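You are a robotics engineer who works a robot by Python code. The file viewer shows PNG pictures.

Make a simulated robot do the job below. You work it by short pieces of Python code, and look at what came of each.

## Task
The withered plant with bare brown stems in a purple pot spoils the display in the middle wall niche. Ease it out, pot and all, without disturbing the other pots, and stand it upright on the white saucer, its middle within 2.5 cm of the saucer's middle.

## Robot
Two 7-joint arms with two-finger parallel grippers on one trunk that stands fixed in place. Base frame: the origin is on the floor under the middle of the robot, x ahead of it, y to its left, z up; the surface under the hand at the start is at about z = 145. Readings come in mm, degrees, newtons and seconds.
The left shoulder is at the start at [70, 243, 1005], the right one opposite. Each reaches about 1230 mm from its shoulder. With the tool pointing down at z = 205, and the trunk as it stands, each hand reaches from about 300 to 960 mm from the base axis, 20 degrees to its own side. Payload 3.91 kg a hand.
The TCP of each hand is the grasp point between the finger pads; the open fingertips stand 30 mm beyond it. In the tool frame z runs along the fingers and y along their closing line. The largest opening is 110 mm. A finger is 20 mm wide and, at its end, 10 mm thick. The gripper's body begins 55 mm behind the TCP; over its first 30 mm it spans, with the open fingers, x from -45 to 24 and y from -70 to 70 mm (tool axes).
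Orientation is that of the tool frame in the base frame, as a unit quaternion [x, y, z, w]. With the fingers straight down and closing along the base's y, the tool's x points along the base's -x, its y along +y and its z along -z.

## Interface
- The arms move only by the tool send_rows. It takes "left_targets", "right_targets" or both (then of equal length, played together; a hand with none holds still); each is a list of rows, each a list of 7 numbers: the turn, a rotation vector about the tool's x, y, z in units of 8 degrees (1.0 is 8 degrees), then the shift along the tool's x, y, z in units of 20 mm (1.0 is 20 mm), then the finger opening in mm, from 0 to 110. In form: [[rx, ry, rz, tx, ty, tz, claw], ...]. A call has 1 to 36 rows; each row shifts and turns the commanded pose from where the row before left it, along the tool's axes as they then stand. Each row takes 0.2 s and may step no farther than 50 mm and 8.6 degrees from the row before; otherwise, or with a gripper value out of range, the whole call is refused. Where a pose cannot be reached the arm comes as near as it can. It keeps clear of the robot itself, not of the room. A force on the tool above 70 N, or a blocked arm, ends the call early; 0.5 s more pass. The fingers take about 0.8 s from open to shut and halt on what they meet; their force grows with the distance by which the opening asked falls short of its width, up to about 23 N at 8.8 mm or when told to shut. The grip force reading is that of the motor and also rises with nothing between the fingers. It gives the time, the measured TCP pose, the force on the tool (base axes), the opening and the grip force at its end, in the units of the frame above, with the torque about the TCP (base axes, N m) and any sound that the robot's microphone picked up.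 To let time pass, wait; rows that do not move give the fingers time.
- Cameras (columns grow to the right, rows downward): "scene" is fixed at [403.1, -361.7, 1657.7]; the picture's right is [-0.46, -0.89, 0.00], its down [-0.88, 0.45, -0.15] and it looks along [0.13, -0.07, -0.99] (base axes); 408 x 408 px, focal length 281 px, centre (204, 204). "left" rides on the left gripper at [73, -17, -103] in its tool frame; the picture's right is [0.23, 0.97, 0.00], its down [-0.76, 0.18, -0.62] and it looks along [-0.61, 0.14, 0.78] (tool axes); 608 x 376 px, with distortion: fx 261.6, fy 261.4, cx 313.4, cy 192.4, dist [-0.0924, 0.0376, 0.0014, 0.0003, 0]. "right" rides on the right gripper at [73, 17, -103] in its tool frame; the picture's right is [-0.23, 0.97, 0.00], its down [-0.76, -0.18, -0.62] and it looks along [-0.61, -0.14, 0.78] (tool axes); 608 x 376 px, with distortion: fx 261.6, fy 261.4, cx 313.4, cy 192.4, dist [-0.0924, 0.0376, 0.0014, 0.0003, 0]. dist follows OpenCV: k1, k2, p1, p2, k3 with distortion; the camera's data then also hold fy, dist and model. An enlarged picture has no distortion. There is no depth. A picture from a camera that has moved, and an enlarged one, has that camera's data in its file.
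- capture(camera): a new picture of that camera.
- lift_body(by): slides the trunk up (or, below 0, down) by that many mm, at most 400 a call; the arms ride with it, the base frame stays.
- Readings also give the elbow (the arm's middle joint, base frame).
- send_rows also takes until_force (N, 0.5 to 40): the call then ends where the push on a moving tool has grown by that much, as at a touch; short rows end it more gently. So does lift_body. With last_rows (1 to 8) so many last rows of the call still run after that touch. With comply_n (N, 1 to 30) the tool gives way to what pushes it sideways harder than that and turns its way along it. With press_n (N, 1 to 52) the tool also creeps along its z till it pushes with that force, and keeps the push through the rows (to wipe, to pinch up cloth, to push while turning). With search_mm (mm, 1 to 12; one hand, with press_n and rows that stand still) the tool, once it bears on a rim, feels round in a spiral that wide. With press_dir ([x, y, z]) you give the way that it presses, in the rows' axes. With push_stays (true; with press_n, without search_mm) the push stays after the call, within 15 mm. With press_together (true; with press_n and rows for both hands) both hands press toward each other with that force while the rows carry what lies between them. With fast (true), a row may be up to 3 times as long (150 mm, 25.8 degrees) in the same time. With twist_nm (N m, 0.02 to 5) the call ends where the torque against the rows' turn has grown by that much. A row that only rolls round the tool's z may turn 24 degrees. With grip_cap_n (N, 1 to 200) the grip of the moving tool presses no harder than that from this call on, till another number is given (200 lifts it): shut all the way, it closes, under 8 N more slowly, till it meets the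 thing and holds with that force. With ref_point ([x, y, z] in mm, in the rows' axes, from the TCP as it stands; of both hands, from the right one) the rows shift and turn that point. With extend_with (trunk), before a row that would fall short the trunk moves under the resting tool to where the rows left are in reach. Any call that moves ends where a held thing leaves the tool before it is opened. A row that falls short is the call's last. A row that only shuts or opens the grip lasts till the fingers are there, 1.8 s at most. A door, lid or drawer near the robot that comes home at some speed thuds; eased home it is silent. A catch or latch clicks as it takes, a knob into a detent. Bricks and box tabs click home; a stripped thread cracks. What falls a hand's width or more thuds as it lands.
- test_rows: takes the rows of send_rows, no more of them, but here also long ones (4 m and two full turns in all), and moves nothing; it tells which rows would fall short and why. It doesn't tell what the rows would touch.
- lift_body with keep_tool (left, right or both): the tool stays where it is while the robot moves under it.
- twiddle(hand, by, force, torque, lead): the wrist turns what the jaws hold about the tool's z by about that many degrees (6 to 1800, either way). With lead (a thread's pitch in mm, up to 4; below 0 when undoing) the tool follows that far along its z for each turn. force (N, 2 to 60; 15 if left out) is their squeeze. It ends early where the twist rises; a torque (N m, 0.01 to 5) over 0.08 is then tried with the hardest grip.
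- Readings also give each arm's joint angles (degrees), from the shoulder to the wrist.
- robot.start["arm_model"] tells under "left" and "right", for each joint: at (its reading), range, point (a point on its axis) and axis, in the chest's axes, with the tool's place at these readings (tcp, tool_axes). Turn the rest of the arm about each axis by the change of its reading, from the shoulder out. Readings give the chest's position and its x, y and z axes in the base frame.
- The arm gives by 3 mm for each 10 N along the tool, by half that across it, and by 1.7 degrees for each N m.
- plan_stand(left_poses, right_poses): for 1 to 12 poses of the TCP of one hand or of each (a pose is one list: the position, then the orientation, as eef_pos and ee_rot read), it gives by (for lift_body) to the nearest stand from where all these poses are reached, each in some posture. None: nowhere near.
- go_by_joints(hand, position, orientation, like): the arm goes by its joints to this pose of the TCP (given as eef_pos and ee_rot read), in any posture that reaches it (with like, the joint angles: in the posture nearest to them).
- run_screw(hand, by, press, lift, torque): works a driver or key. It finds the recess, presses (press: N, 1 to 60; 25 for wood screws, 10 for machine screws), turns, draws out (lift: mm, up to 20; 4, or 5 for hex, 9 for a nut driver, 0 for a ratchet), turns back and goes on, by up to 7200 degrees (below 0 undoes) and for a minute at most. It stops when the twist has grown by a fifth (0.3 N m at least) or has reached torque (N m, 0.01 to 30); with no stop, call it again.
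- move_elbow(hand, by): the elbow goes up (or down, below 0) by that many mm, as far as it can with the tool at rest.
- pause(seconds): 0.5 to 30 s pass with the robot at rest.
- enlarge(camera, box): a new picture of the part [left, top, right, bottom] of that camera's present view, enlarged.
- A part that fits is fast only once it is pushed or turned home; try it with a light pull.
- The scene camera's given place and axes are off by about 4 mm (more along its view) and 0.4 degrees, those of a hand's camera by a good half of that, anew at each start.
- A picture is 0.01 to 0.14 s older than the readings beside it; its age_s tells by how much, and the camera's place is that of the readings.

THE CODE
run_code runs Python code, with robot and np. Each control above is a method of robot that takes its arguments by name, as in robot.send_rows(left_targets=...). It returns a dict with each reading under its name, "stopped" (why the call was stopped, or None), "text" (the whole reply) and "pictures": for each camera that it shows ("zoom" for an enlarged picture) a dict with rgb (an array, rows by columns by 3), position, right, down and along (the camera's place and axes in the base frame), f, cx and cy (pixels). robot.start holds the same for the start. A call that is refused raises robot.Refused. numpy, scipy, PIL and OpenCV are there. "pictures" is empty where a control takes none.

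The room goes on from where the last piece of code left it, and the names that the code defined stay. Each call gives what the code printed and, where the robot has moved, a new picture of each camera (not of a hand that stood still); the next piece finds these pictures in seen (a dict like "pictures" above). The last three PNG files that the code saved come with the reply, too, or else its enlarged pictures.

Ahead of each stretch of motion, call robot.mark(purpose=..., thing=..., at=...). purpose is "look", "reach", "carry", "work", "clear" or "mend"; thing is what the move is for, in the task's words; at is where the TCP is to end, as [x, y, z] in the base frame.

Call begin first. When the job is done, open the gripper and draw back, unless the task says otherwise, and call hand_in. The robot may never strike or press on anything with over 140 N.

Request:
begin()

```text
The code runs in /workdir/runs/start0.
clock: 0.0
left_eef_pos: [796.0, -62.5, 917.9]
left_ee_rot: [-0.001, 1.0, 0.001, 0.0]
left_wrist_force: [0.0, 0.2, -0.4]
left_torque: [0.0, 0.02, -0.02]
left_finger_gap: 110.0
left_gripper_force: 0.1
left_joint angles: [77.3, 15.0, -60.3, 90.5, 76.2, -115.5, 69.0]
left_elbow: [591.9, 351.7, 906.7]
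right_eef_pos: [601.1, -652.9, 1017.0]
right_ee_rot: [0.0, 1.0, 0.0, 0.0]
right_wrist_force: [0.0, 0.4, -0.7]
right_torque: [0.01, 0.0, 0.03]
right_finger_gap: 110.0
right_gripper_force: 0.1
right_joint angles: [0.7, 107.2, 8.2, 104.9, 108.6, -93.5, 16.7]
right_elbow: [105.3, -755.4, 1168.9]
trunk travel left (down, up): [-450.0, 490.0]
chest position: [7.5, -4.1, 1003.9]
chest axes: [[1.0, 0.0, -0.0084], [0.0, 1.0, 0.0044], [0.0084, -0.0044, 1.0]]
at 0 s; pictures: scene, right, left
```

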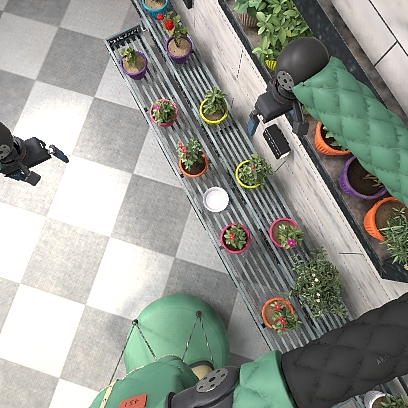

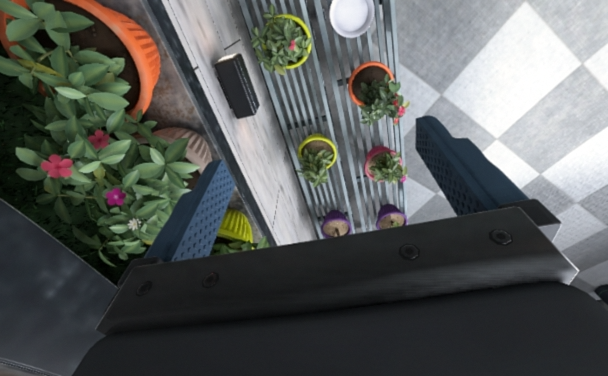

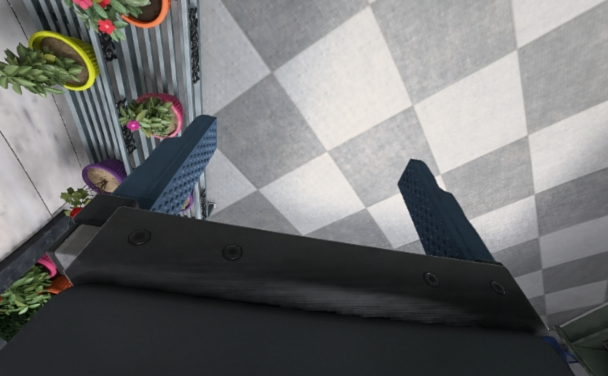

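```python
from PIL import Image
import json
print(robot.start.keys())
print(robot.start['arm_model'])
for k,p in robot.start['pictures'].items():
    print(k,{a:b for a,b in p.items() if a!='rgb'})
def save(p,name,s=1):
    im=Image.fromarray(p['rgb'])
    if s!=1: im=im.resize((int(im.width*s),int(im.height*s)),Image.LANCZOS)
    im.save(name)
r=robot.enlarge(camera='scene',box=[0,0,408,408]); z0=r['pictures']['zoom']; print(z0['rgb'].shape); save(z0,'a.png')
r=robot.enlarge(camera='scene',box=[272,100,408,280]); z1=r['pictures']['zoom']; print(z1['rgb'].shape); save(z1,'b.png')
r=robot.enlarge(camera='scene',box=[204,0,408,204]); z2=r['pictures']['zoom']; print(z2['rgb'].shape); save(z2,'c.png')
```

```text
dict_keys(['stopped', 'text', 'clock', 'left_eef_pos', 'left_ee_rot', 'left_wrist_force', 'left_torque', 'left_finger_gap', 'left_gripper_force', 'left_joint angles', 'left_elbow', 'right_eef_pos', 'right_ee_rot', 'right_wrist_force', 'right_torque', 'right_finger_gap', 'right_gripper_force', 'right_joint angles', 'right_elbow', 'trunk travel left (down, up)', 'chest position', 'chest axes', 'pictures', 'arm_model'])
{'left': {'at': [77.28, 15.03, -60.35, 90.46, 76.19, -115.46, 69.0], 'range': [[-66.0, 170.0], [-23.0, 147.0], [-147.0, 147.0], [2.0, 144.0], [-164.0, 164.0], [-115.0, 115.0], [-172.0, 172.0]], 'point': [[61.5, 160.3, 0.6], [61.5, 247.0, 0.2], [214.6, 288.9, -33.2], [584.0, 355.6, -94.8], [669.9, 230.9, -31.9], [777.6, -54.1, 117.9], [778.5, -54.5, 62.9]], 'axis': [[0.0, -1.0, 0.0044], [0.2119, 0.0043, 0.9773], [-0.9438, -0.2584, 0.2058], [-0.0588, -0.4817, -0.8744], [-0.3175, 0.8394, -0.4411], [-0.9331, -0.3593, -0.0122], [-0.0159, 0.0073, 0.9998]], 'slides': [False, False, False, False, False, False, False], 'tcp': [780.7, -55.5, -72.1], 'tool_axes':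 [[-0.9999, -0.001, -0.0159], [-0.0008, 1.0, -0.0073], [0.0159, -0.0073, -0.9998]]}, 'right': {'at': [0.66, 107.19, 8.2, 104.92, 108.58, -93.45, 16.67], 'range': [[-66.0, 170.0], [-23.0, 147.0], [-147.0, 147.0], [2.0, 144.0], [-164.0, 164.0], [-115.0, 115.0], [-172.0, 172.0]], 'point': [[61.5, -151.4, 1.9], [61.5, -238.0, 2.3], [60.5, -392.8, 50.9], [94.9, -752.4, 170.2], [256.7, -740.4, 194.1], [580.9, -642.9, 219.0], [581.8, -643.4, 164.0]], 'axis': [[0.0, -1.0, 0.0044], [-0.9998, -0.0001, -0.0199], [-0.0059, -0.954, 0.2997], [-0.1614, 0.2966, 0.9413], [0.9551, 0.287, 0.0733], [0.2868, -0.9579, 0.0126], [0.0162, -0.0083, -0.9998]], 'slides': [False, False, False, False, False, False, False], 'tcp': [584.0, -644.5, 29.0], 'tool_axes': [[-0.9999, -0.0002, -0.0162], [-0.0001, 1.0, -0.0083], [0.0162, -0.0083, -0.9998]]}}
scene {'position': array([ 403.1, -361.7, 1657.7]), 'right': array([-0.4571, -0.8894,  0.    ]), 'down': array([-0.8793,  0.452 , -0.15  ]), 'along': array([ 0.1334, -0.0686, -0.9887]), 'f': 280.7, 'cx': 204.0, 'cy': 204.0, 'age_s': 0.036}
right {'position': array([ 527.8, -636.3, 1119.6]), 'right': array([ 0.2259,  0.9742, -0.0017]), 'down': array([ 0.7633, -0.1759,  0.6218]), 'along': array([ 0.6054, -0.1418, -0.7832]), 'f': 261.6, 'cx': 313.4, 'cy': 192.4, 'fy': 261.4, 'dist': array([-0.0924,  0.0376,  0.0014,  0.0003,  0.    ]), 'model': 'radial', 'age_s': 0.039}
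left {'position': array([ 724.2,  -80.4, 1020.8]), 'right': array([-2.279e-01,  9.737e-01,  6.000e-04]), 'down': array([0.7624, 0.178 , 0.622 ]), 'along': array([ 0.6056,  0.1422, -0.7829]), 'f': 261.6, 'cx': 313.4, 'cy': 192.4, 'fy': 261.4, 'dist': array([-0.0924,  0.0376,  0.0014,  0.0003,  0.    ]), 'model': 'radial', 'age_s': 0.022}
(408, 408, 3)
(408, 408, 3)
(408, 408, 3)
at 0 s; pictures: a.png, b.png, c.png
```

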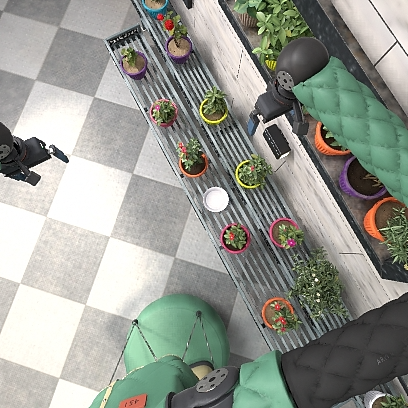

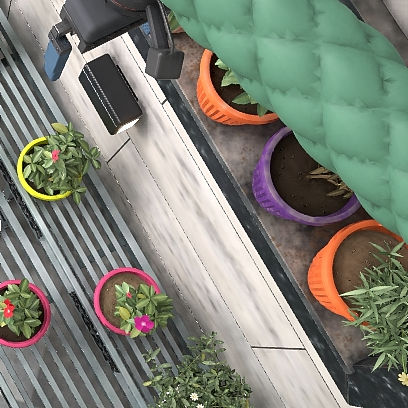

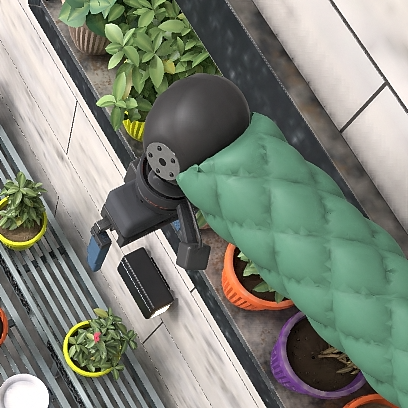

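```python
def zoom(cam,box,name,s=2):
    r=robot.enlarge(camera=cam,box=box); z=r['pictures']['zoom']; save(z,name,s); return z
za=zoom('scene',[320,140,408,228],'a.png',2.2)
zb=zoom('right',[0,0,608,376],'b.png',2)
zc=zoom('scene',[240,200,408,408],'c.png',2.2)
for z in (za,zb,zc): print(z['rgb'].shape,{a:b for a,b in z.items() if a!='rgb'})
```

```text
(408, 408, 3) {'position': array([ 403.1, -361.7, 1657.7]), 'right': array([-0.4571, -0.8894,  0.    ]), 'down': array([-0.8793,  0.452 , -0.15  ]), 'along': array([ 0.1334, -0.0686, -0.9887]), 'f': 1301.2, 'cx': -537.8, 'cy': 296.7, 'age_s': 0.036}
(378, 608, 3) {'position': array([ 527.8, -636.3, 1119.6]), 'right': array([ 0.2259,  0.9742, -0.0017]), 'down': array([ 0.7633, -0.1759,  0.6218]), 'along': array([ 0.6054, -0.1418, -0.7832]), 'f': 247.5, 'cx': 313.0, 'cy': 193.9, 'age_s': 0.039}
(408, 408, 3) {'position': array([ 403.1, -361.7, 1657.7]), 'right': array([-0.4571, -0.8894,  0.    ]), 'down': array([-0.8793,  0.452 , -0.15  ]), 'along': array([ 0.1334, -0.0686, -0.9887]), 'f': 550.5, 'cx': 7.8, 'cy': 7.8, 'age_s': 0.036}
at 0 s; pictures: a.png, b.png, c.png
```

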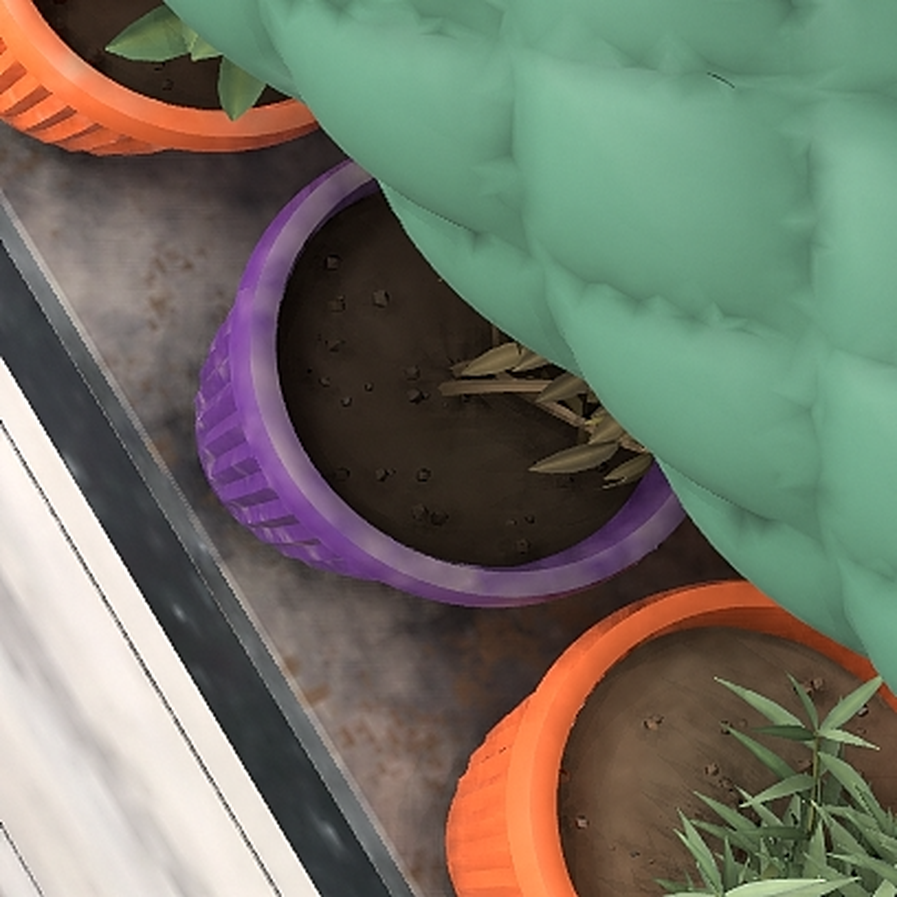

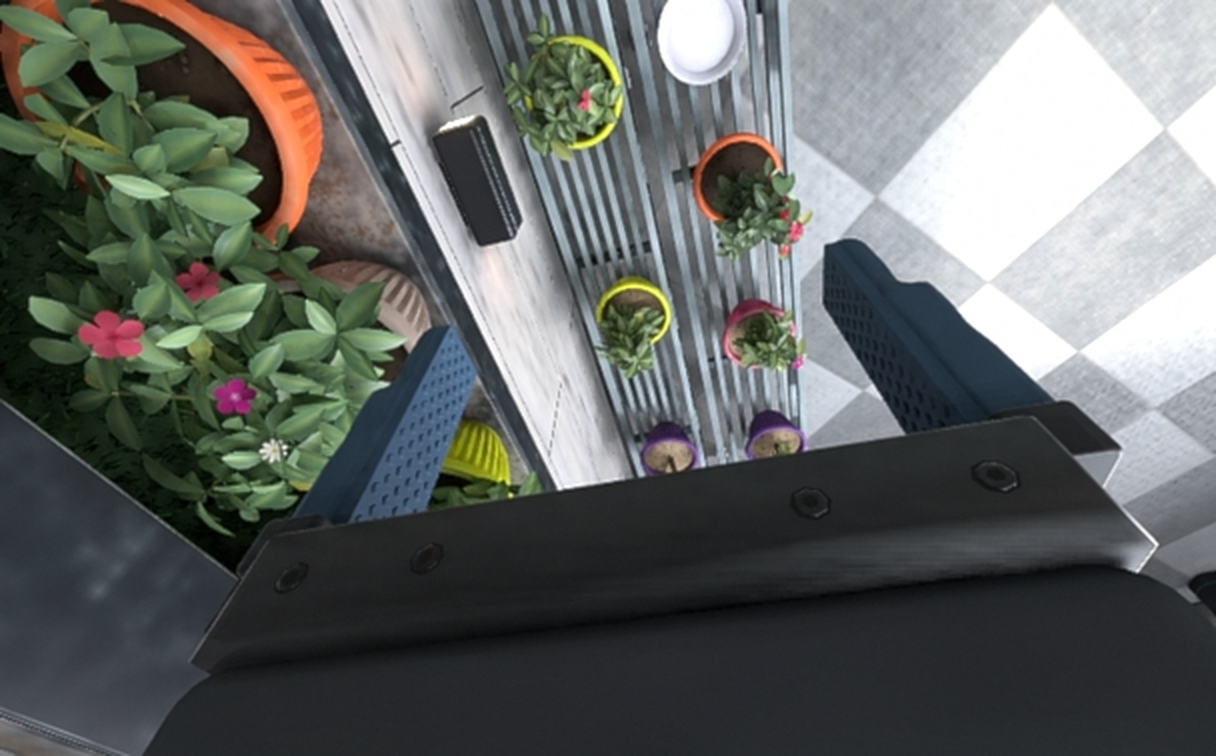

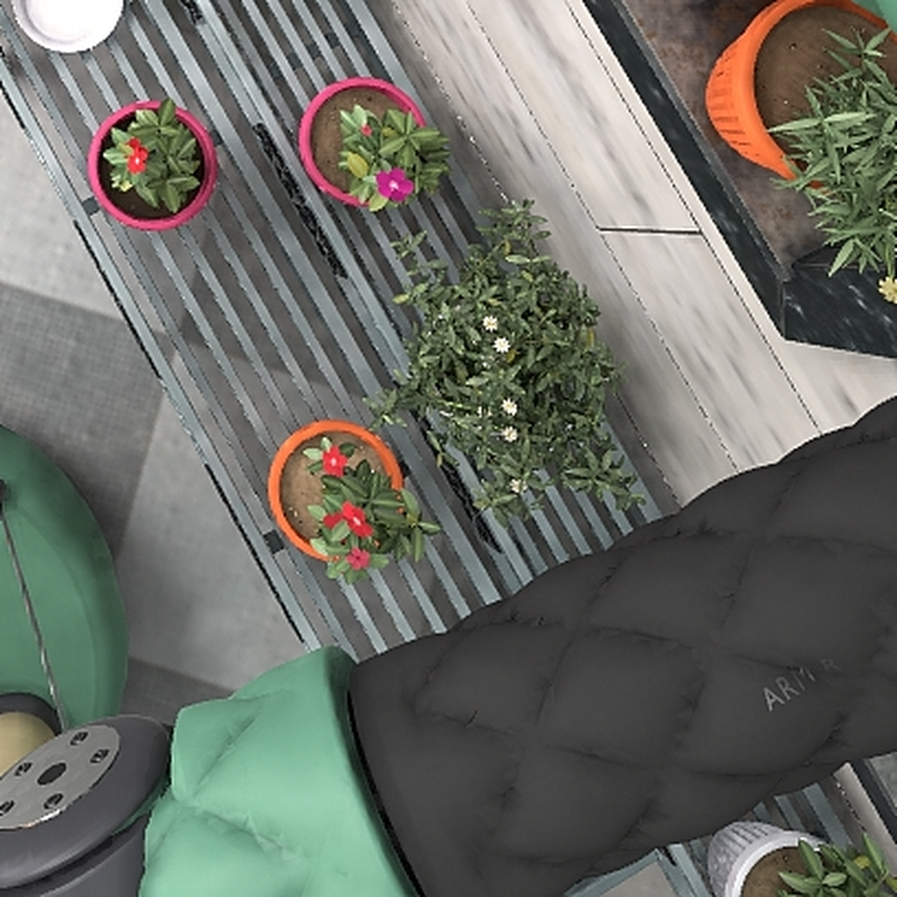

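```python
def ray(p,u,v,s=1):
    u=(u+0.5)/s-0.5; v=(v+0.5)/s-0.5
    if 'dist' in p:
        import cv2
        K=np.array([[p['f'],0,p['cx']],[0,p['fy'],p['cy']],[0,0,1.]])
        x,y=cv2.undistortPointsIter(np.array([[[u,v]]],float),K,np.array(p['dist']),None,None,(3,100,1e-9))[0,0]
    else:
        x=(u-p['cx'])/p['f']; y=(v-p['cy'])/p['f']
    d=np.array(p['along'])+x*np.array(p['right'])+y*np.array(p['down'])
    return np.array(p['position'],float),d/np.linalg.norm(d)
def tri(*rays):
    A=np.zeros((3,3));b=np.zeros(3)
    for o,d in rays:
        M=np.eye(3)-np.outer(d,d);A+=M;b+=M@o
    X=np.linalg.solve(A,b)
    return X.round(1),[round(float(np.linalg.norm(np.cross(X-o,d))),1) for o,d in rays]
def hit(r,ax,val):
    o,d=r; return (o+d*(val-o[ax])/d[ax]).round(1)
def proj(p,X,s=1):
    X=np.atleast_2d(X)-np.array(p['position'])
    z=X@np.array(p['along']);x=X@np.array(p['right'])/z;y=X@np.array(p['down'])/z
    fy=p['f']
    if 'dist' in p:
        k1,k2,p1,p2,k3=p['dist'];r2=x*x+y*y;c=1+k1*r2+k2*r2*r2
        x,y=x*c+2*p1*x*y+p2*(r2+2*x*x),y*c+p1*(r2+2*y*y)+2*p2*x*y; fy=p['fy']
    return (np.stack([p['cx']+p['f']*x,p['cy']+fy*y],1)+0.5)*s-0.5
s1=zoom('scene',[184,167,252,235],'a.png',2)
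r1=zoom('right',[290,0,420,80],'b.png',1.5)
s2=zoom('scene',[250,90,350,190],'c.png',2.2)
for z in (s1,r1,s2): print(z['rgb'].shape,{a:b for a,b in z.items() if a!='rgb'})
```

```text
(408, 408, 3) {'position': array([ 403.1, -361.7, 1657.7]), 'right': array([-0.4571, -0.8894,  0.    ]), 'down': array([-0.8793,  0.452 , -0.15  ]), 'along': array([ 0.1334, -0.0686, -0.9887]), 'f': 1683.9, 'cx': 120.0, 'cy': 222.0, 'age_s': 0.036}
(378, 608, 3) {'position': array([ 527.8, -636.3, 1119.6]), 'right': array([ 0.2259,  0.9742, -0.0017]), 'down': array([ 0.7633, -0.1759,  0.6218]), 'along': array([ 0.6054, -0.1418, -0.7832]), 'f': 1113.6, 'cx': 116.9, 'cy': 865.6, 'age_s': 0.039}
(408, 408, 3) {'position': array([ 403.1, -361.7, 1657.7]), 'right': array([-0.4571, -0.8894,  0.    ]), 'down': array([-0.8793,  0.452 , -0.15  ]), 'along': array([ 0.1334, -0.0686, -0.9887]), 'f': 1145.1, 'cx': -187.7, 'cy': 465.1, 'age_s': 0.036}
at 0 s; pictures: a.png, b.png, c.png
```

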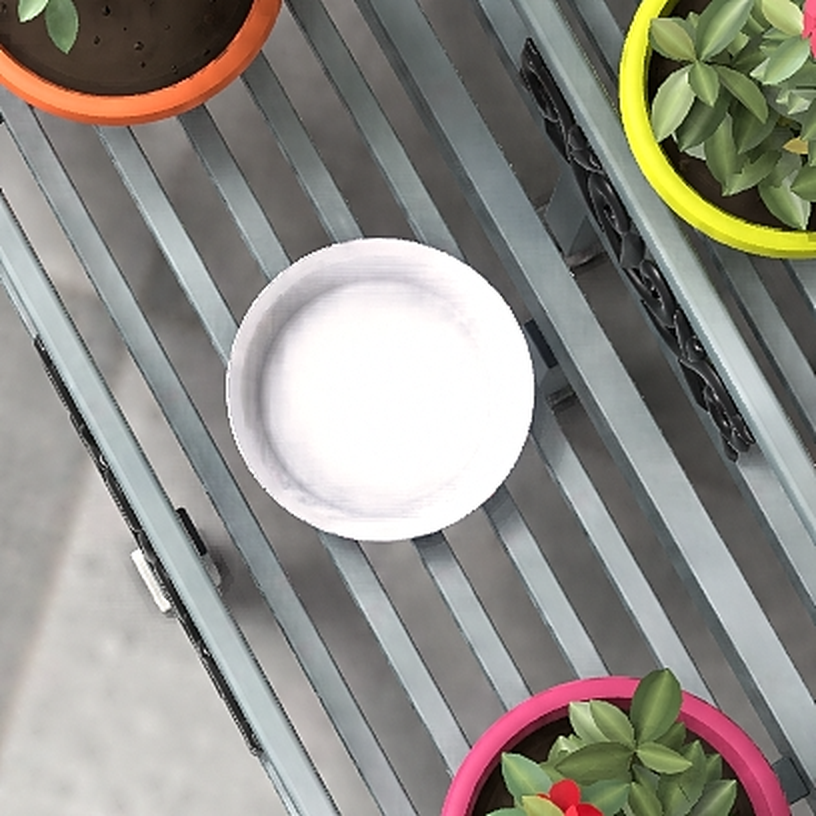

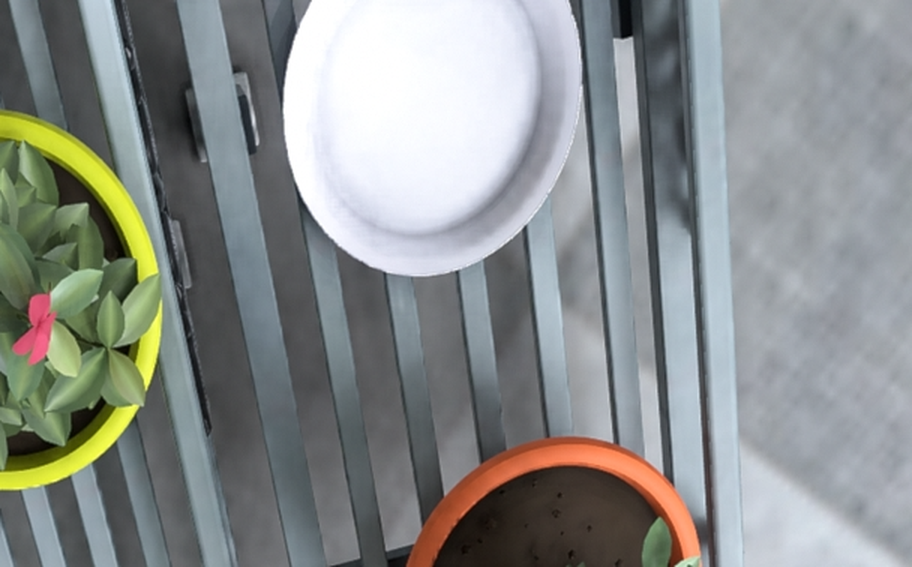

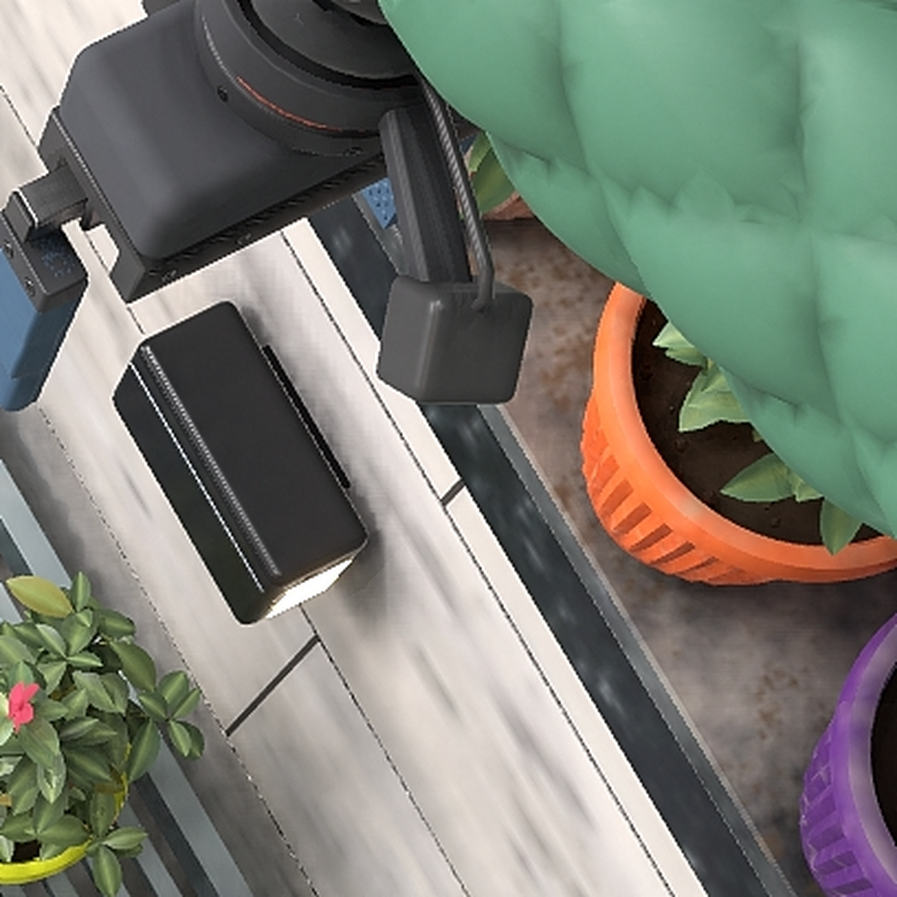

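```python
r2=zoom('right',[100,0,300,140],'a.png',1.8)
l1=zoom('left',[0,0,300,376],'b.png',2.2)
s3=zoom('scene',[290,0,408,118],'c.png',2)
for z in (r2,l1,s3): print(z['rgb'].shape,{a:b for a,b in z.items() if a!='rgb'})
```

```text
(378, 608, 3) {'position': array([ 527.8, -636.3, 1119.6]), 'right': array([ 0.2259,  0.9742, -0.0017]), 'down': array([ 0.7633, -0.1759,  0.6218]), 'along': array([ 0.6054, -0.1418, -0.7832]), 'f': 648.1, 'cx': 601.6, 'cy': 508.0, 'age_s': 0.039}
(378, 608, 3) {'position': array([ 724.2,  -80.4, 1020.8]), 'right': array([-2.279e-01,  9.737e-01,  6.000e-04]), 'down': array([0.7624, 0.178 , 0.622 ]), 'along': array([ 0.6056,  0.1422, -0.7829]), 'f': 247.8, 'cx': 315.5, 'cy': 194.1, 'age_s': 0.022}
(408, 408, 3) {'position': array([ 403.1, -361.7, 1657.7]), 'right': array([-0.4571, -0.8894,  0.    ]), 'down': array([-0.8793,  0.452 , -0.15  ]), 'along': array([ 0.1334, -0.0686, -0.9887]), 'f': 970.4, 'cx': -297.4, 'cy': 705.4, 'age_s': 0.036}
at 0 s; pictures: a.png, b.png, c.png
```

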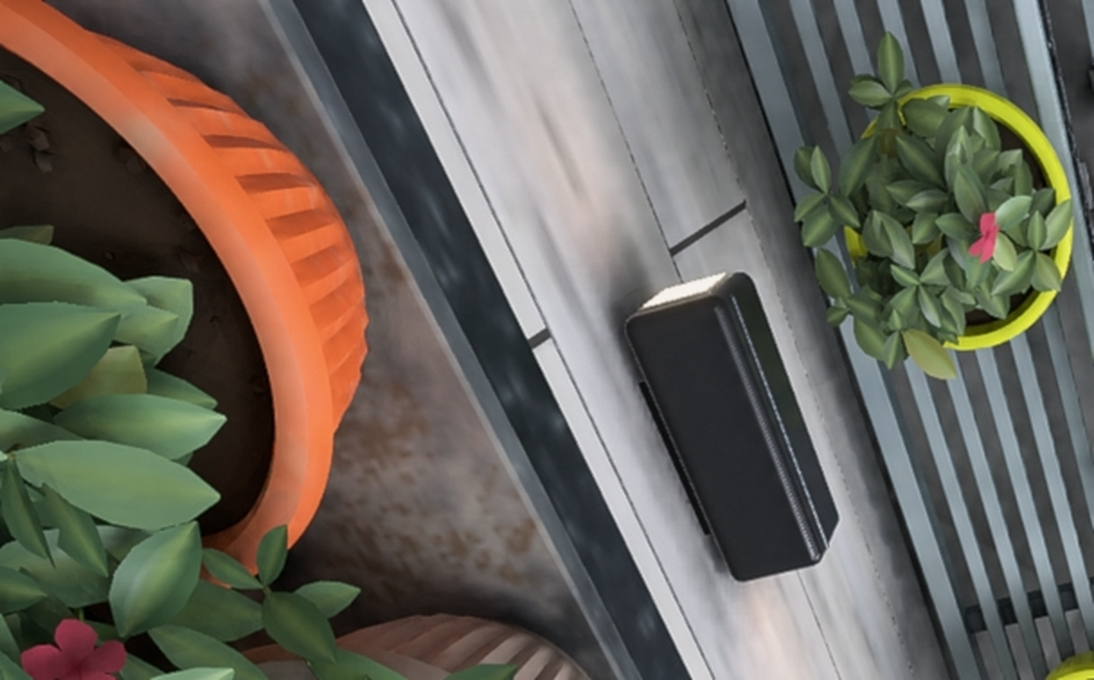

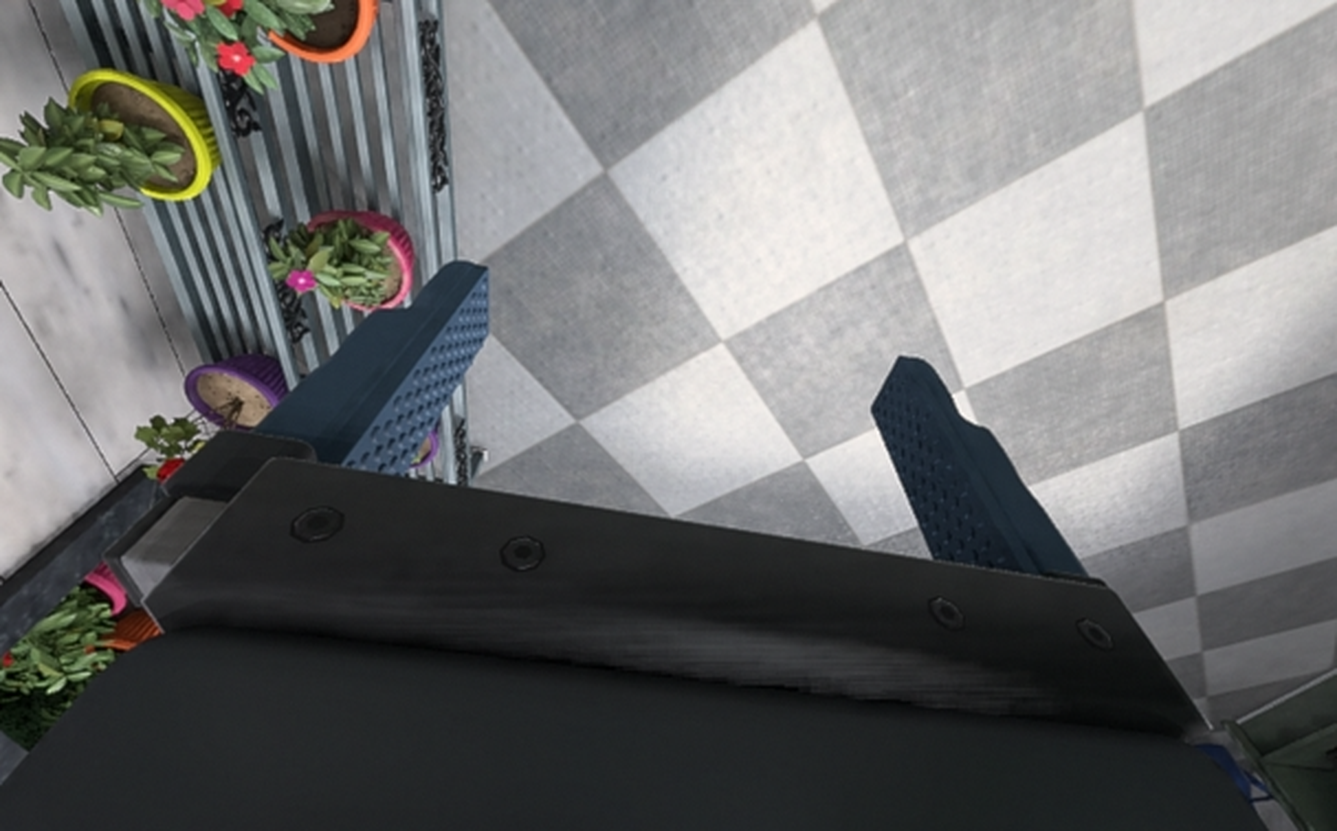

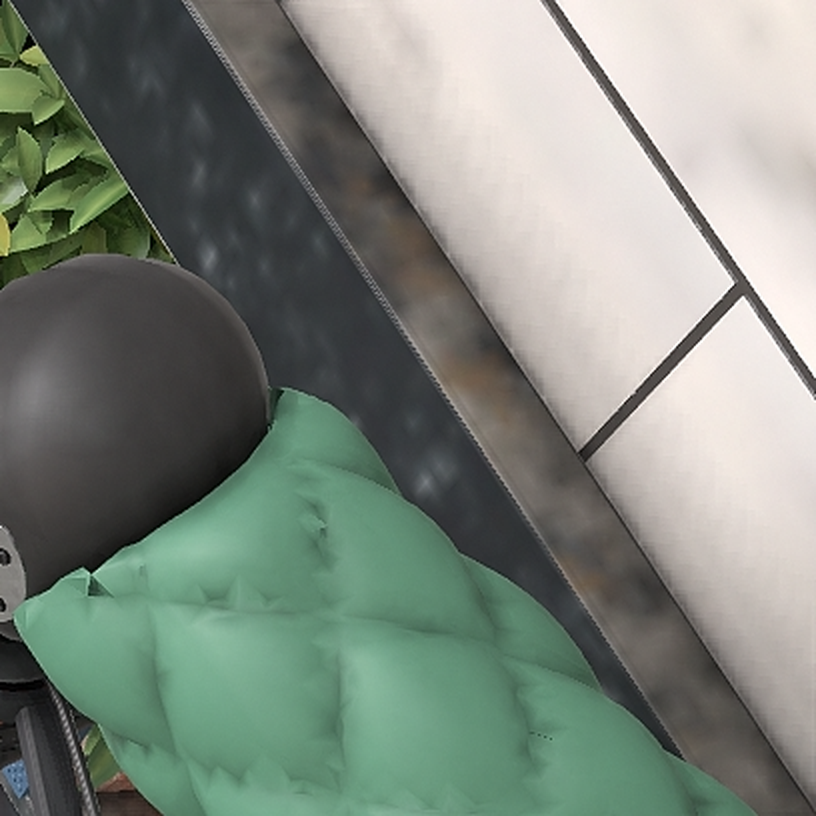

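```python
for n,a,b in [('seam top',(464,483),(531,346)),('seam bot',(444,504),(550,335)),('seam2 top',(316,637),(671,252)),('seam2 bot',(228,735),(746,205)),('flower',(22,704),(986,240)),('lamp lit a',(352,560),(643,306)),('lamp far',(225,303),(738,578))]:
    print(n,tri(ray(s2,*a,2.2),ray(r2,*b,1.8)))
print('saucer',tri(ray(s1,381,389,2),ray(r1,432,95,1.5)))
from scipy.optimize import least_squares
def circfit(obs,x0,fixz=None):
    def res(x):
        out=[]
        z=x[2] if fixz is None else fixz
        for p,s,pts in obs:
            for u,v in pts:
                o,d=ray(p,u,v,s);X=o+d*(z-o[2])/d[2]
                out.append(np.hypot(X[0]-x[0],X[1]-x[1])-x[3])
        return out
    r=least_squares(res,x0); return r.x.round(1),np.abs(r.fun).max().round(2)
print(circfit([(s1,2,[(227,390),(535,390),(380,237),(382,541),(272,281),(490,282),(490,497),(272,497)]),(r1,1.5,[(283,110),(582,70),(420,276),(310,0),(571,0),(300,195),(530,222),(350,255),(485,259)])],[570,-480,300,60]))
```

```text
seam top (array([ 595.4, -917.6,  533.8]), [2.1, 2.1])
seam bot (array([ 598. , -925.8,  490.7]), [1.5, 1.5])
seam2 top (array([ 591.9, -907.6,  322.6]), [0.5, 0.5])
seam2 bot (array([ 592. , -911.4,  113.8]), [1.6, 1.6])
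flower (array([ 610.2, -706.8,  458.5]), [1.5, 1.5])
lamp lit a (array([ 599.4, -886.3,  459.6]), [1.4, 1.4])
lamp far (array([ 736.8, -885.6,  486.6]), [0.3, 0.3])
saucer (array([ 597.4, -532.5,  169.3]), [0.1, 0.1])
(array([ 599.2, -532.7,  167. ,   69.5]), np.float64(1.39))
at 0 s; pictures: none, as the robot has not moved
```

```python
# orange pot inner rim edge, both cameras
print('orange inner',circfit([(s2,2.2,[(645,300),(632,360),(640,410),(665,460),(710,510),(760,536),(810,545),(880,537)]),(r2,1.8,[(0,47),(70,98),(140,158),(205,238),(250,320),(274,410),(270,470),(245,520)])],[560,-1000,720,70]))
# niche edges: line directions along x
def line_yz(pa,sa,A,pb,sb,B):
    ns=[];cs=[]
    for p,s,P in ((pa,sa,A),(pb,sb,B)):
        o,d1=ray(p,*P[0],s);o,d2=ray(p,*P[1],s);n=np.cross(d1,d2);n/=np.linalg.norm(n);ns.append(n);cs.append(n@o)
    d=np.cross(*ns);d/=np.linalg.norm(d)
    X=np.linalg.solve(np.array([ns[0],ns[1],[1,0,0]]),np.array([cs[0],cs[1],500]))
    return X.round(1),d.round(4)
print('frame low edge',line_yz(s2,2.2,[(464,483),(706,895)],r2,1.8,[(531,346),(362,0)]))
print('frame top front edge',line_yz(s2,2.2,[(478,408),(778,895)],r2,1.8,[(642,678),(285,0)]))
print('frame top back edge',line_yz(s2,2.2,[(497,408),(797,895)],r2,1.8,[(622,678),(260,0)]))
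for z in (700,720,740,760,780):
    print(z,circfit([(za,2.2,[(378,180),(310,232),(277,330),(290,420),(330,490),(400,545),(480,567),(560,560),(620,535),(672,493)])],[400,-1000,z,70],fixz=z))
for y in (-880,-900,-915):
  print(y,[hit(ray(s3,*q,2),1,y) for q in [(20,10),(175,262),(188,0),(685,757),(280,0),(815,810),(583,458),(740,288)]])
  print(y,[hit(ray(zc,*q,2.2),1,y) for q in [(784,340),(782,285),(800,268),(897,355),(586,0),(620,0)]])
```

```text
orange inner (array([ 530.8, -932.7,  779.2,   66.2]), np.float64(1.7))
frame low edge (array([ 500. , -823.2,  728. ]), array([0.9107, 0.181 , 0.3714]))
frame top front edge (array([  500. , -1028.7,   375.3]), array([-0.7767, -0.3004, -0.5537]))
frame top back edge (array([ 500. , -914.8,  607.7]), array([-0.8945, -0.2188, -0.3899]))
700 (array([ 360.2, -985.6,  729.7,   73.1]), np.float64(1.48))
720 (array([ 361.1, -972.6,  760.6,   71.6]), np.float64(1.45))
740 (array([ 362. , -959.5,  842.6,   70.1]), np.float64(1.42))
760 (array([ 362.9, -946.5,  801.2,   68.5]), np.float64(1.39))
780 (array([ 363.8, -933.5,  790.6,   67. ]), np.float64(1.36))
-880 [array([ 880.9, -880. ,  983.2]), array([ 759. , -880. ,  980.6]), array([ 806.7, -880. , 1054.5]), array([ 485.6, -880. , 1055.4]), array([ 771.3, -880. , 1086.3]), array([ 447.9, -880. , 1086.2]), array([ 582.9, -880. , 1086.4]), array([ 583.7, -880. , 1161.3])]
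-880 [array([   7.8, -880. ,  614.5]), array([  61.8, -880. ,  658.6]), array([  79.2, -880. ,  696.2]), array([  12.6, -880. ,  750. ]), array([ 331.4, -880. ,  619.6]), array([ 322. , -880. ,  669.7])]
-900 [array([ 899.3, -900. ,  957.1]), array([ 772.7, -900. ,  954.5]), array([ 822.3, -900. , 1031.2]), array([ 488.8, -900. , 1032.1]), array([ 785.5, -900. , 1064.3]), array([ 449.7, -900. , 1064.1]), array([ 589.9, -900. , 1064.4]), array([ 590.6, -900. , 1142.1])]
-900 [array([  -7.4, -900. ,  574.2]), array([  48.6, -900. ,  620.1]), array([  66.7, -900. ,  659.1]), array([  -2.4, -900. ,  715. ]), array([ 328.6, -900. ,  579.5]), array([ 318.8, -900. ,  631.5])]
-915 [array([ 913.2, -915. ,  937.6]), array([ 783. , -915. ,  934.9]), array([ 834. , -915. , 1013.7]), array([ 491.2, -915. , 1014.7]), array([ 796.2, -915. , 1047.8]), array([ 451. , -915. , 1047.6]), array([ 595.1, -915. , 1047.8]), array([ 595.9, -915. , 1127.8])]
-915 [array([ -18.9, -915. ,  544. ]), array([  38.8, -915. ,  591.2]), array([  57.3, -915. ,  631.3]), array([ -13.7, -915. ,  688.7]), array([ 326.5, -915. ,  549.5]), array([ 316.5, -915. ,  602.9])]
at 0 s; pictures: none, as the robot has not moved
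```

```python
l2=zoom('left',[0,0,130,130],'a.png',2.2)
l3=zoom('left',[0,130,130,330],'b.png',2.2)
s4=zoom('scene',[130,0,290,160],'c.png',2.2)
```

```text
at 0 s; pictures: a.png, b.png, c.png
```

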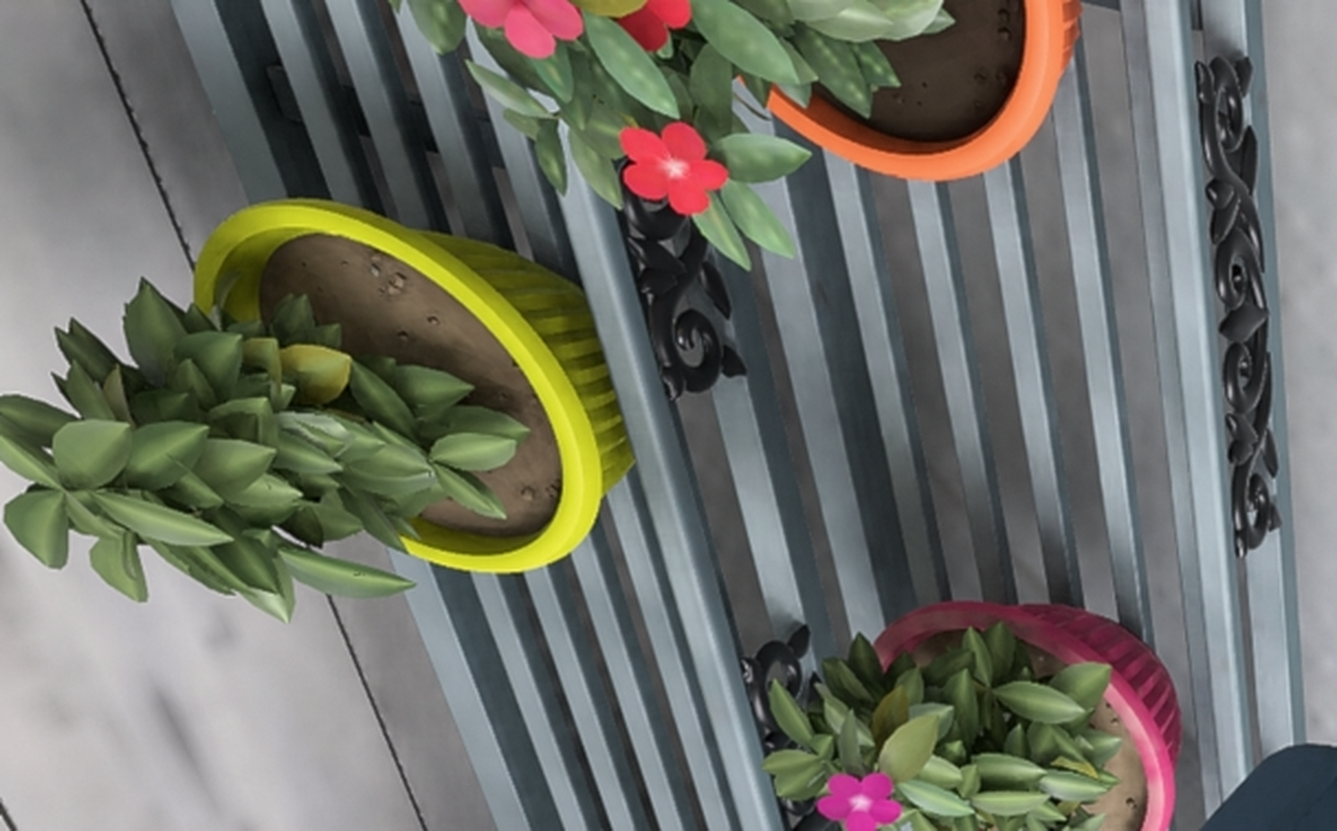

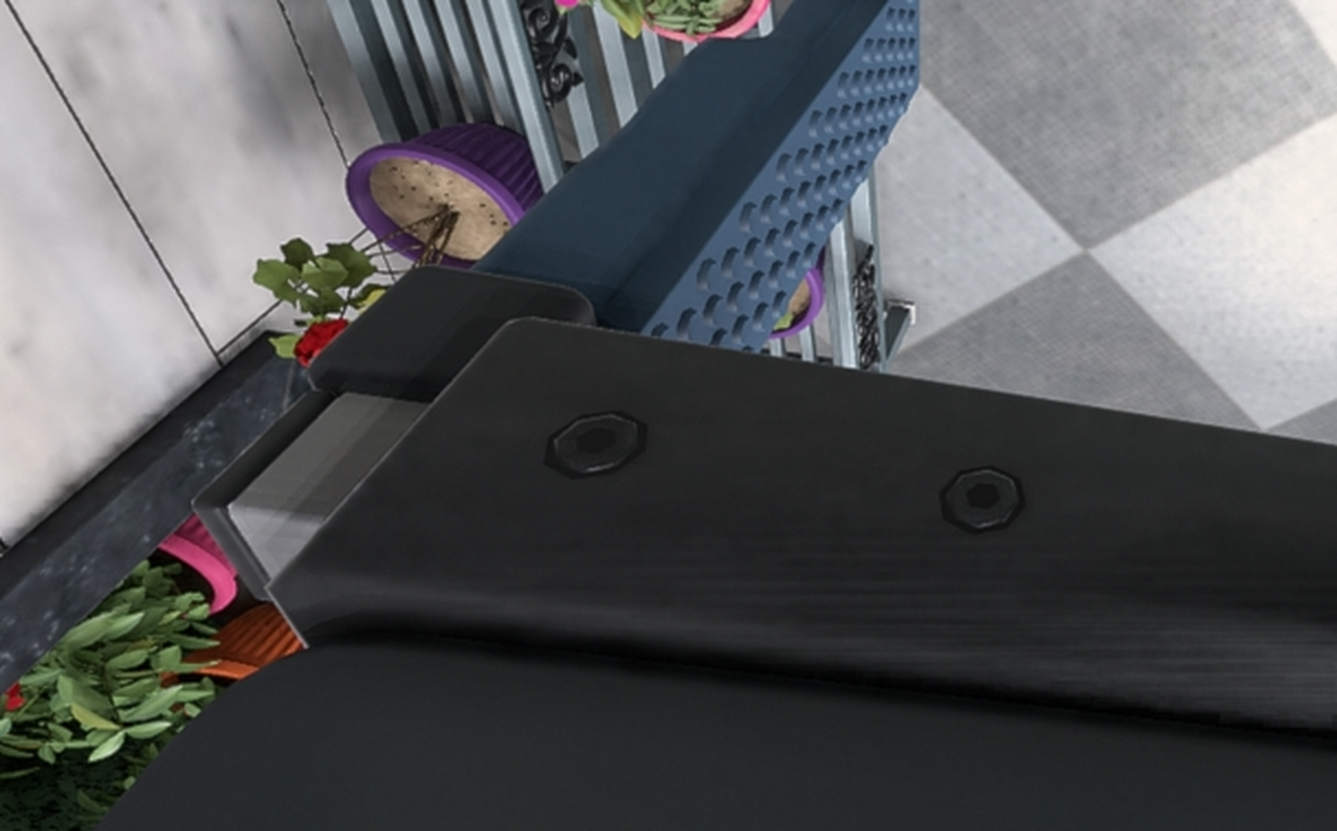

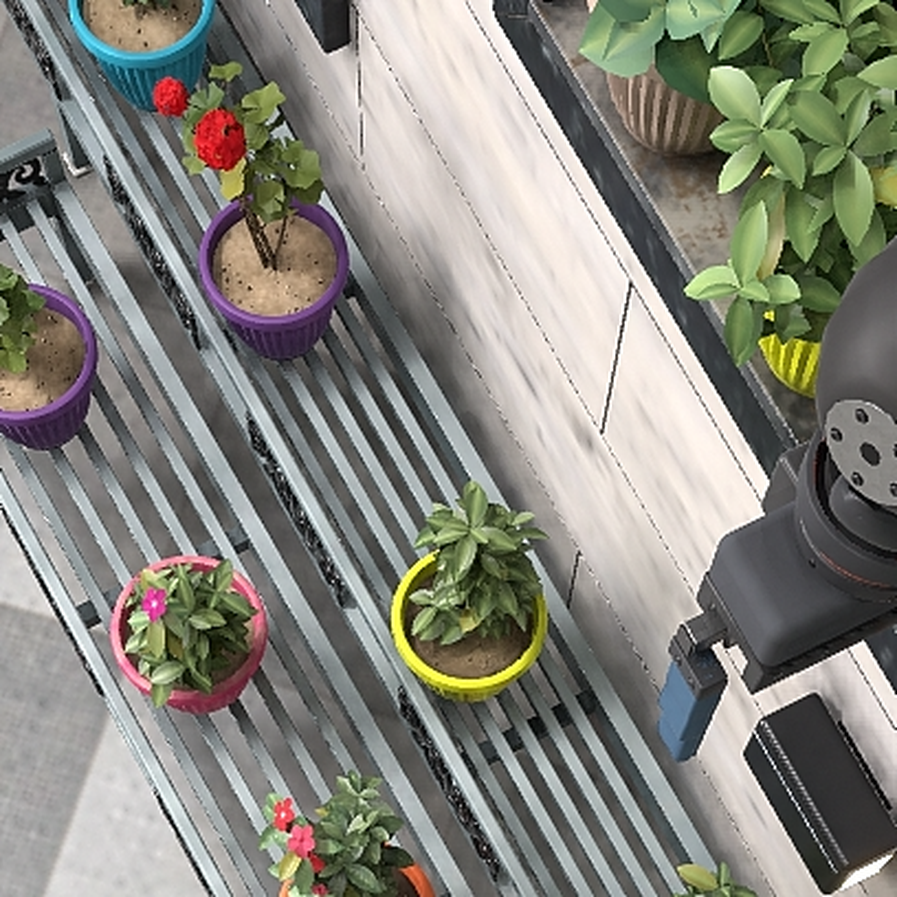

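```python
print(line_yz(s2,2.2,[(228,735),(316,895)],l2,2.2,[(82,0),(422,830)]))
print(line_yz(s2,2.2,[(316,637),(467,895)],l3,2.2,[(5,0),(222,365)]))
def yz(*rs):
    A=[];b=[]
    for o,d in rs:
        n=np.array([d[2],-d[1]]);n/=np.linalg.norm(n);A.append(n);b.append(n@o[1:])
    return np.linalg.lstsq(np.array(A),np.array(b),rcond=None)[0].round(1)
print(yz(ray(s2,228,735,2.2),ray(l2,193,268,2.2)), yz(ray(s2,316,637,2.2),ray(l3,100,165,2.2)))
print('magenta flower',tri(ray(s4,153,603,2.2),ray(l2,860,804,2.2)))
print('stem base',tri(ray(s4,272,265,2.2),ray(l3,450,215,2.2)))
print('yellow',circfit([(s4,2.2,[(392,620),(548,620),(470,693),(412,565),(415,672),(525,672)]),(l2,2.2,[(195,290),(290,199),(400,222),(500,295),(570,380),(602,480),(575,545),(490,572)])],[900,-700,400,70]))
print(robot.start['text'])
```

```text
(array([ 500. , -902.8,  137.2]), array([ 0.9996, -0.0203, -0.0171]))
(array([ 500. , -898.9,  346.1]), array([1.    , 0.007 , 0.0021]))
[-903.7  138. ] [-898.9  344.8]
magenta flower (array([1078.4, -461.4,  424.4]), [0.8, 0.8])
stem base (array([1458.3, -739.3,  232. ]), [4.2, 4.2])
yellow (array([1028.7, -741.6,  235.5,   76.7]), np.float64(1.97))
clock: 0.0
left_eef_pos: [796.0, -62.5, 917.9]
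left_ee_rot: [-0.001, 1.0, 0.001, 0.0]
left_wrist_force: [0.0, 0.2, -0.4]
left_torque: [0.0, 0.02, -0.02]
left_finger_gap: 110.0
left_gripper_force: 0.1
left_joint angles: [77.3, 15.0, -60.3, 90.5, 76.2, -115.5, 69.0]
left_elbow: [591.9, 351.7, 906.7]
right_eef_pos: [601.1, -652.9, 1017.0]
right_ee_rot: [0.0, 1.0, 0.0, 0.0]
right_wrist_force: [0.0, 0.4, -0.7]
right_torque: [0.01, 0.0, 0.03]
right_finger_gap: 110.0
right_gripper_force: 0.1
right_joint angles: [0.7, 107.2, 8.2, 104.9, 108.6, -93.5, 16.7]
right_elbow: [105.3, -755.4, 1168.9]
trunk travel left (down, up): [-450.0, 490.0]
chest position: [7.5, -4.1, 1003.9]
chest axes: [[1.0, 0.0, -0.0084], [0.0, 1.0, 0.0044], [0.0084, -0.0044, 1.0]]
at 0 s; pictures: none, as the robot has not moved
```

```python
from scipy.spatial.transform import Rotation as Rot, Slerp
state=dict(robot.start)
def cur(h='right'):
    return np.array(state[h+'_eef_pos'],float),Rot.from_quat(state[h+'_ee_rot'])
R0=Rot.from_quat([0,1,0,0])
def ori(tilt,yaw=0):
    # tilt: fingers lean toward the wall (-y); yaw about vertical
    return Rot.from_euler('z',yaw,degrees=True)*Rot.from_euler('x',-tilt,degrees=True)*R0
print(ori(25).as_matrix().round(2))
def rows_from(poses,claws,start=None):
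    p,R=start or cur(); rows=[]
    for (q,S),c in zip(poses,claws):
        rv=(R.inv()*S).as_rotvec(degrees=True)/8; t=R.inv().apply(q-p)/20
        rows.append([*map(float,rv),*map(float,t),float(c)]); p,R=q,S
    return rows
def line(q,S,n,start=None,ease=True):
    p,R=start or cur(); q=np.array(q,float); sl=Slerp([0,1],Rot.concatenate([R,S])); out=[]
    for i in range(1,n+1):
        t=i/n
        if ease: t=0.5*t+0.5*(0.5-0.5*np.cos(np.pi*t))
        out.append((p+(q-p)*t,sl(t)))
    return out
def go(rows,**k):
    global state
    r=robot.send_rows(right_targets=rows,**k); state.update(r)
    print({a:r[a] for a in r if a.startswith('right') or a in('stopped','clock','chest position')})
    if r['stopped']: print(r['text'])
    return r
P=line([385,-725,915],ori(25),10)
rows=rows_from(P,np.linspace(104,50,10))
t=robot.test_rows(right_targets=rows); print(t)
print(robot.plan_stand(right_poses=[[364,-860,795,*ori(20).as_quat()],[599,-463,265,*ori(20).as_quat()]]))
```

```text
[[-1.    0.    0.  ]
 [ 0.    0.91 -0.42]
 [-0.   -0.42 -0.91]]
{'stopped': None, 'text': 'every row is in reach', 'every row is in reach': '', 'pictures': {}}
{'stopped': None, 'text': 'by: 0.0', 'by': 0.0, 'pictures': {}}
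at 0 s; pictures: scene
```

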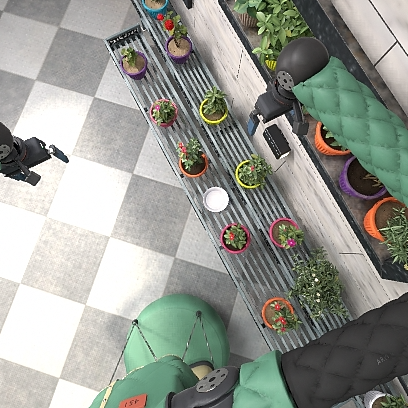

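```python
robot.mark(purpose='reach',thing='withered plant in the purple pot',at=[385,-725,915])
r=go(rows)
```

```text
{'stopped': None, 'clock': 3.1, 'right_eef_pos': [383.7, -725.5, 912.7], 'right_ee_rot': [-0.002, 0.977, -0.215, 0.001], 'right_wrist_force': [0.6, 0.4, -0.3], 'right_torque': [0.01, -0.01, 0.0], 'right_finger_gap': 50.1, 'right_gripper_force': 0.0, 'right_joint angles': [36.4, 127.2, -47.9, 129.8, 84.5, -74.1, 18.7], 'right_elbow': [-89.3, -688.7, 1263.8], "right joints allow a turn about the tool's z of": [150.0, -190.0], 'chest position': [6.3, -4.3, 1004.2]}
at 3 s; pictures: scene, right
```

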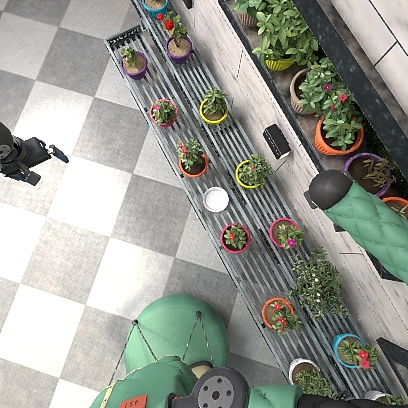

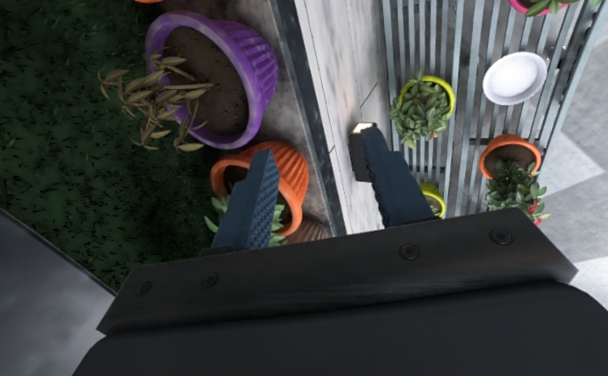

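```python
h1=zoom('right',[80,0,320,170],'a.png',2.2)
s5=zoom('scene',[330,135,408,213],'b.png',2.2)
h2=zoom('right',[0,0,608,376],'c.png',2.2)
print({a:b for a,b in h1.items() if a!='rgb'})
```

```text
{'position': array([ 309.8, -667.1,  999.2]), 'right': array([ 0.2264,  0.8831, -0.4109]), 'down': array([0.7597, 0.1039, 0.6419]), 'along': array([ 0.6096, -0.4575, -0.6474]), 'f': 541.8, 'cx': 553.5, 'cy': 424.0, 'age_s': 0.03}
at 3 s; pictures: a.png, b.png, c.png
```

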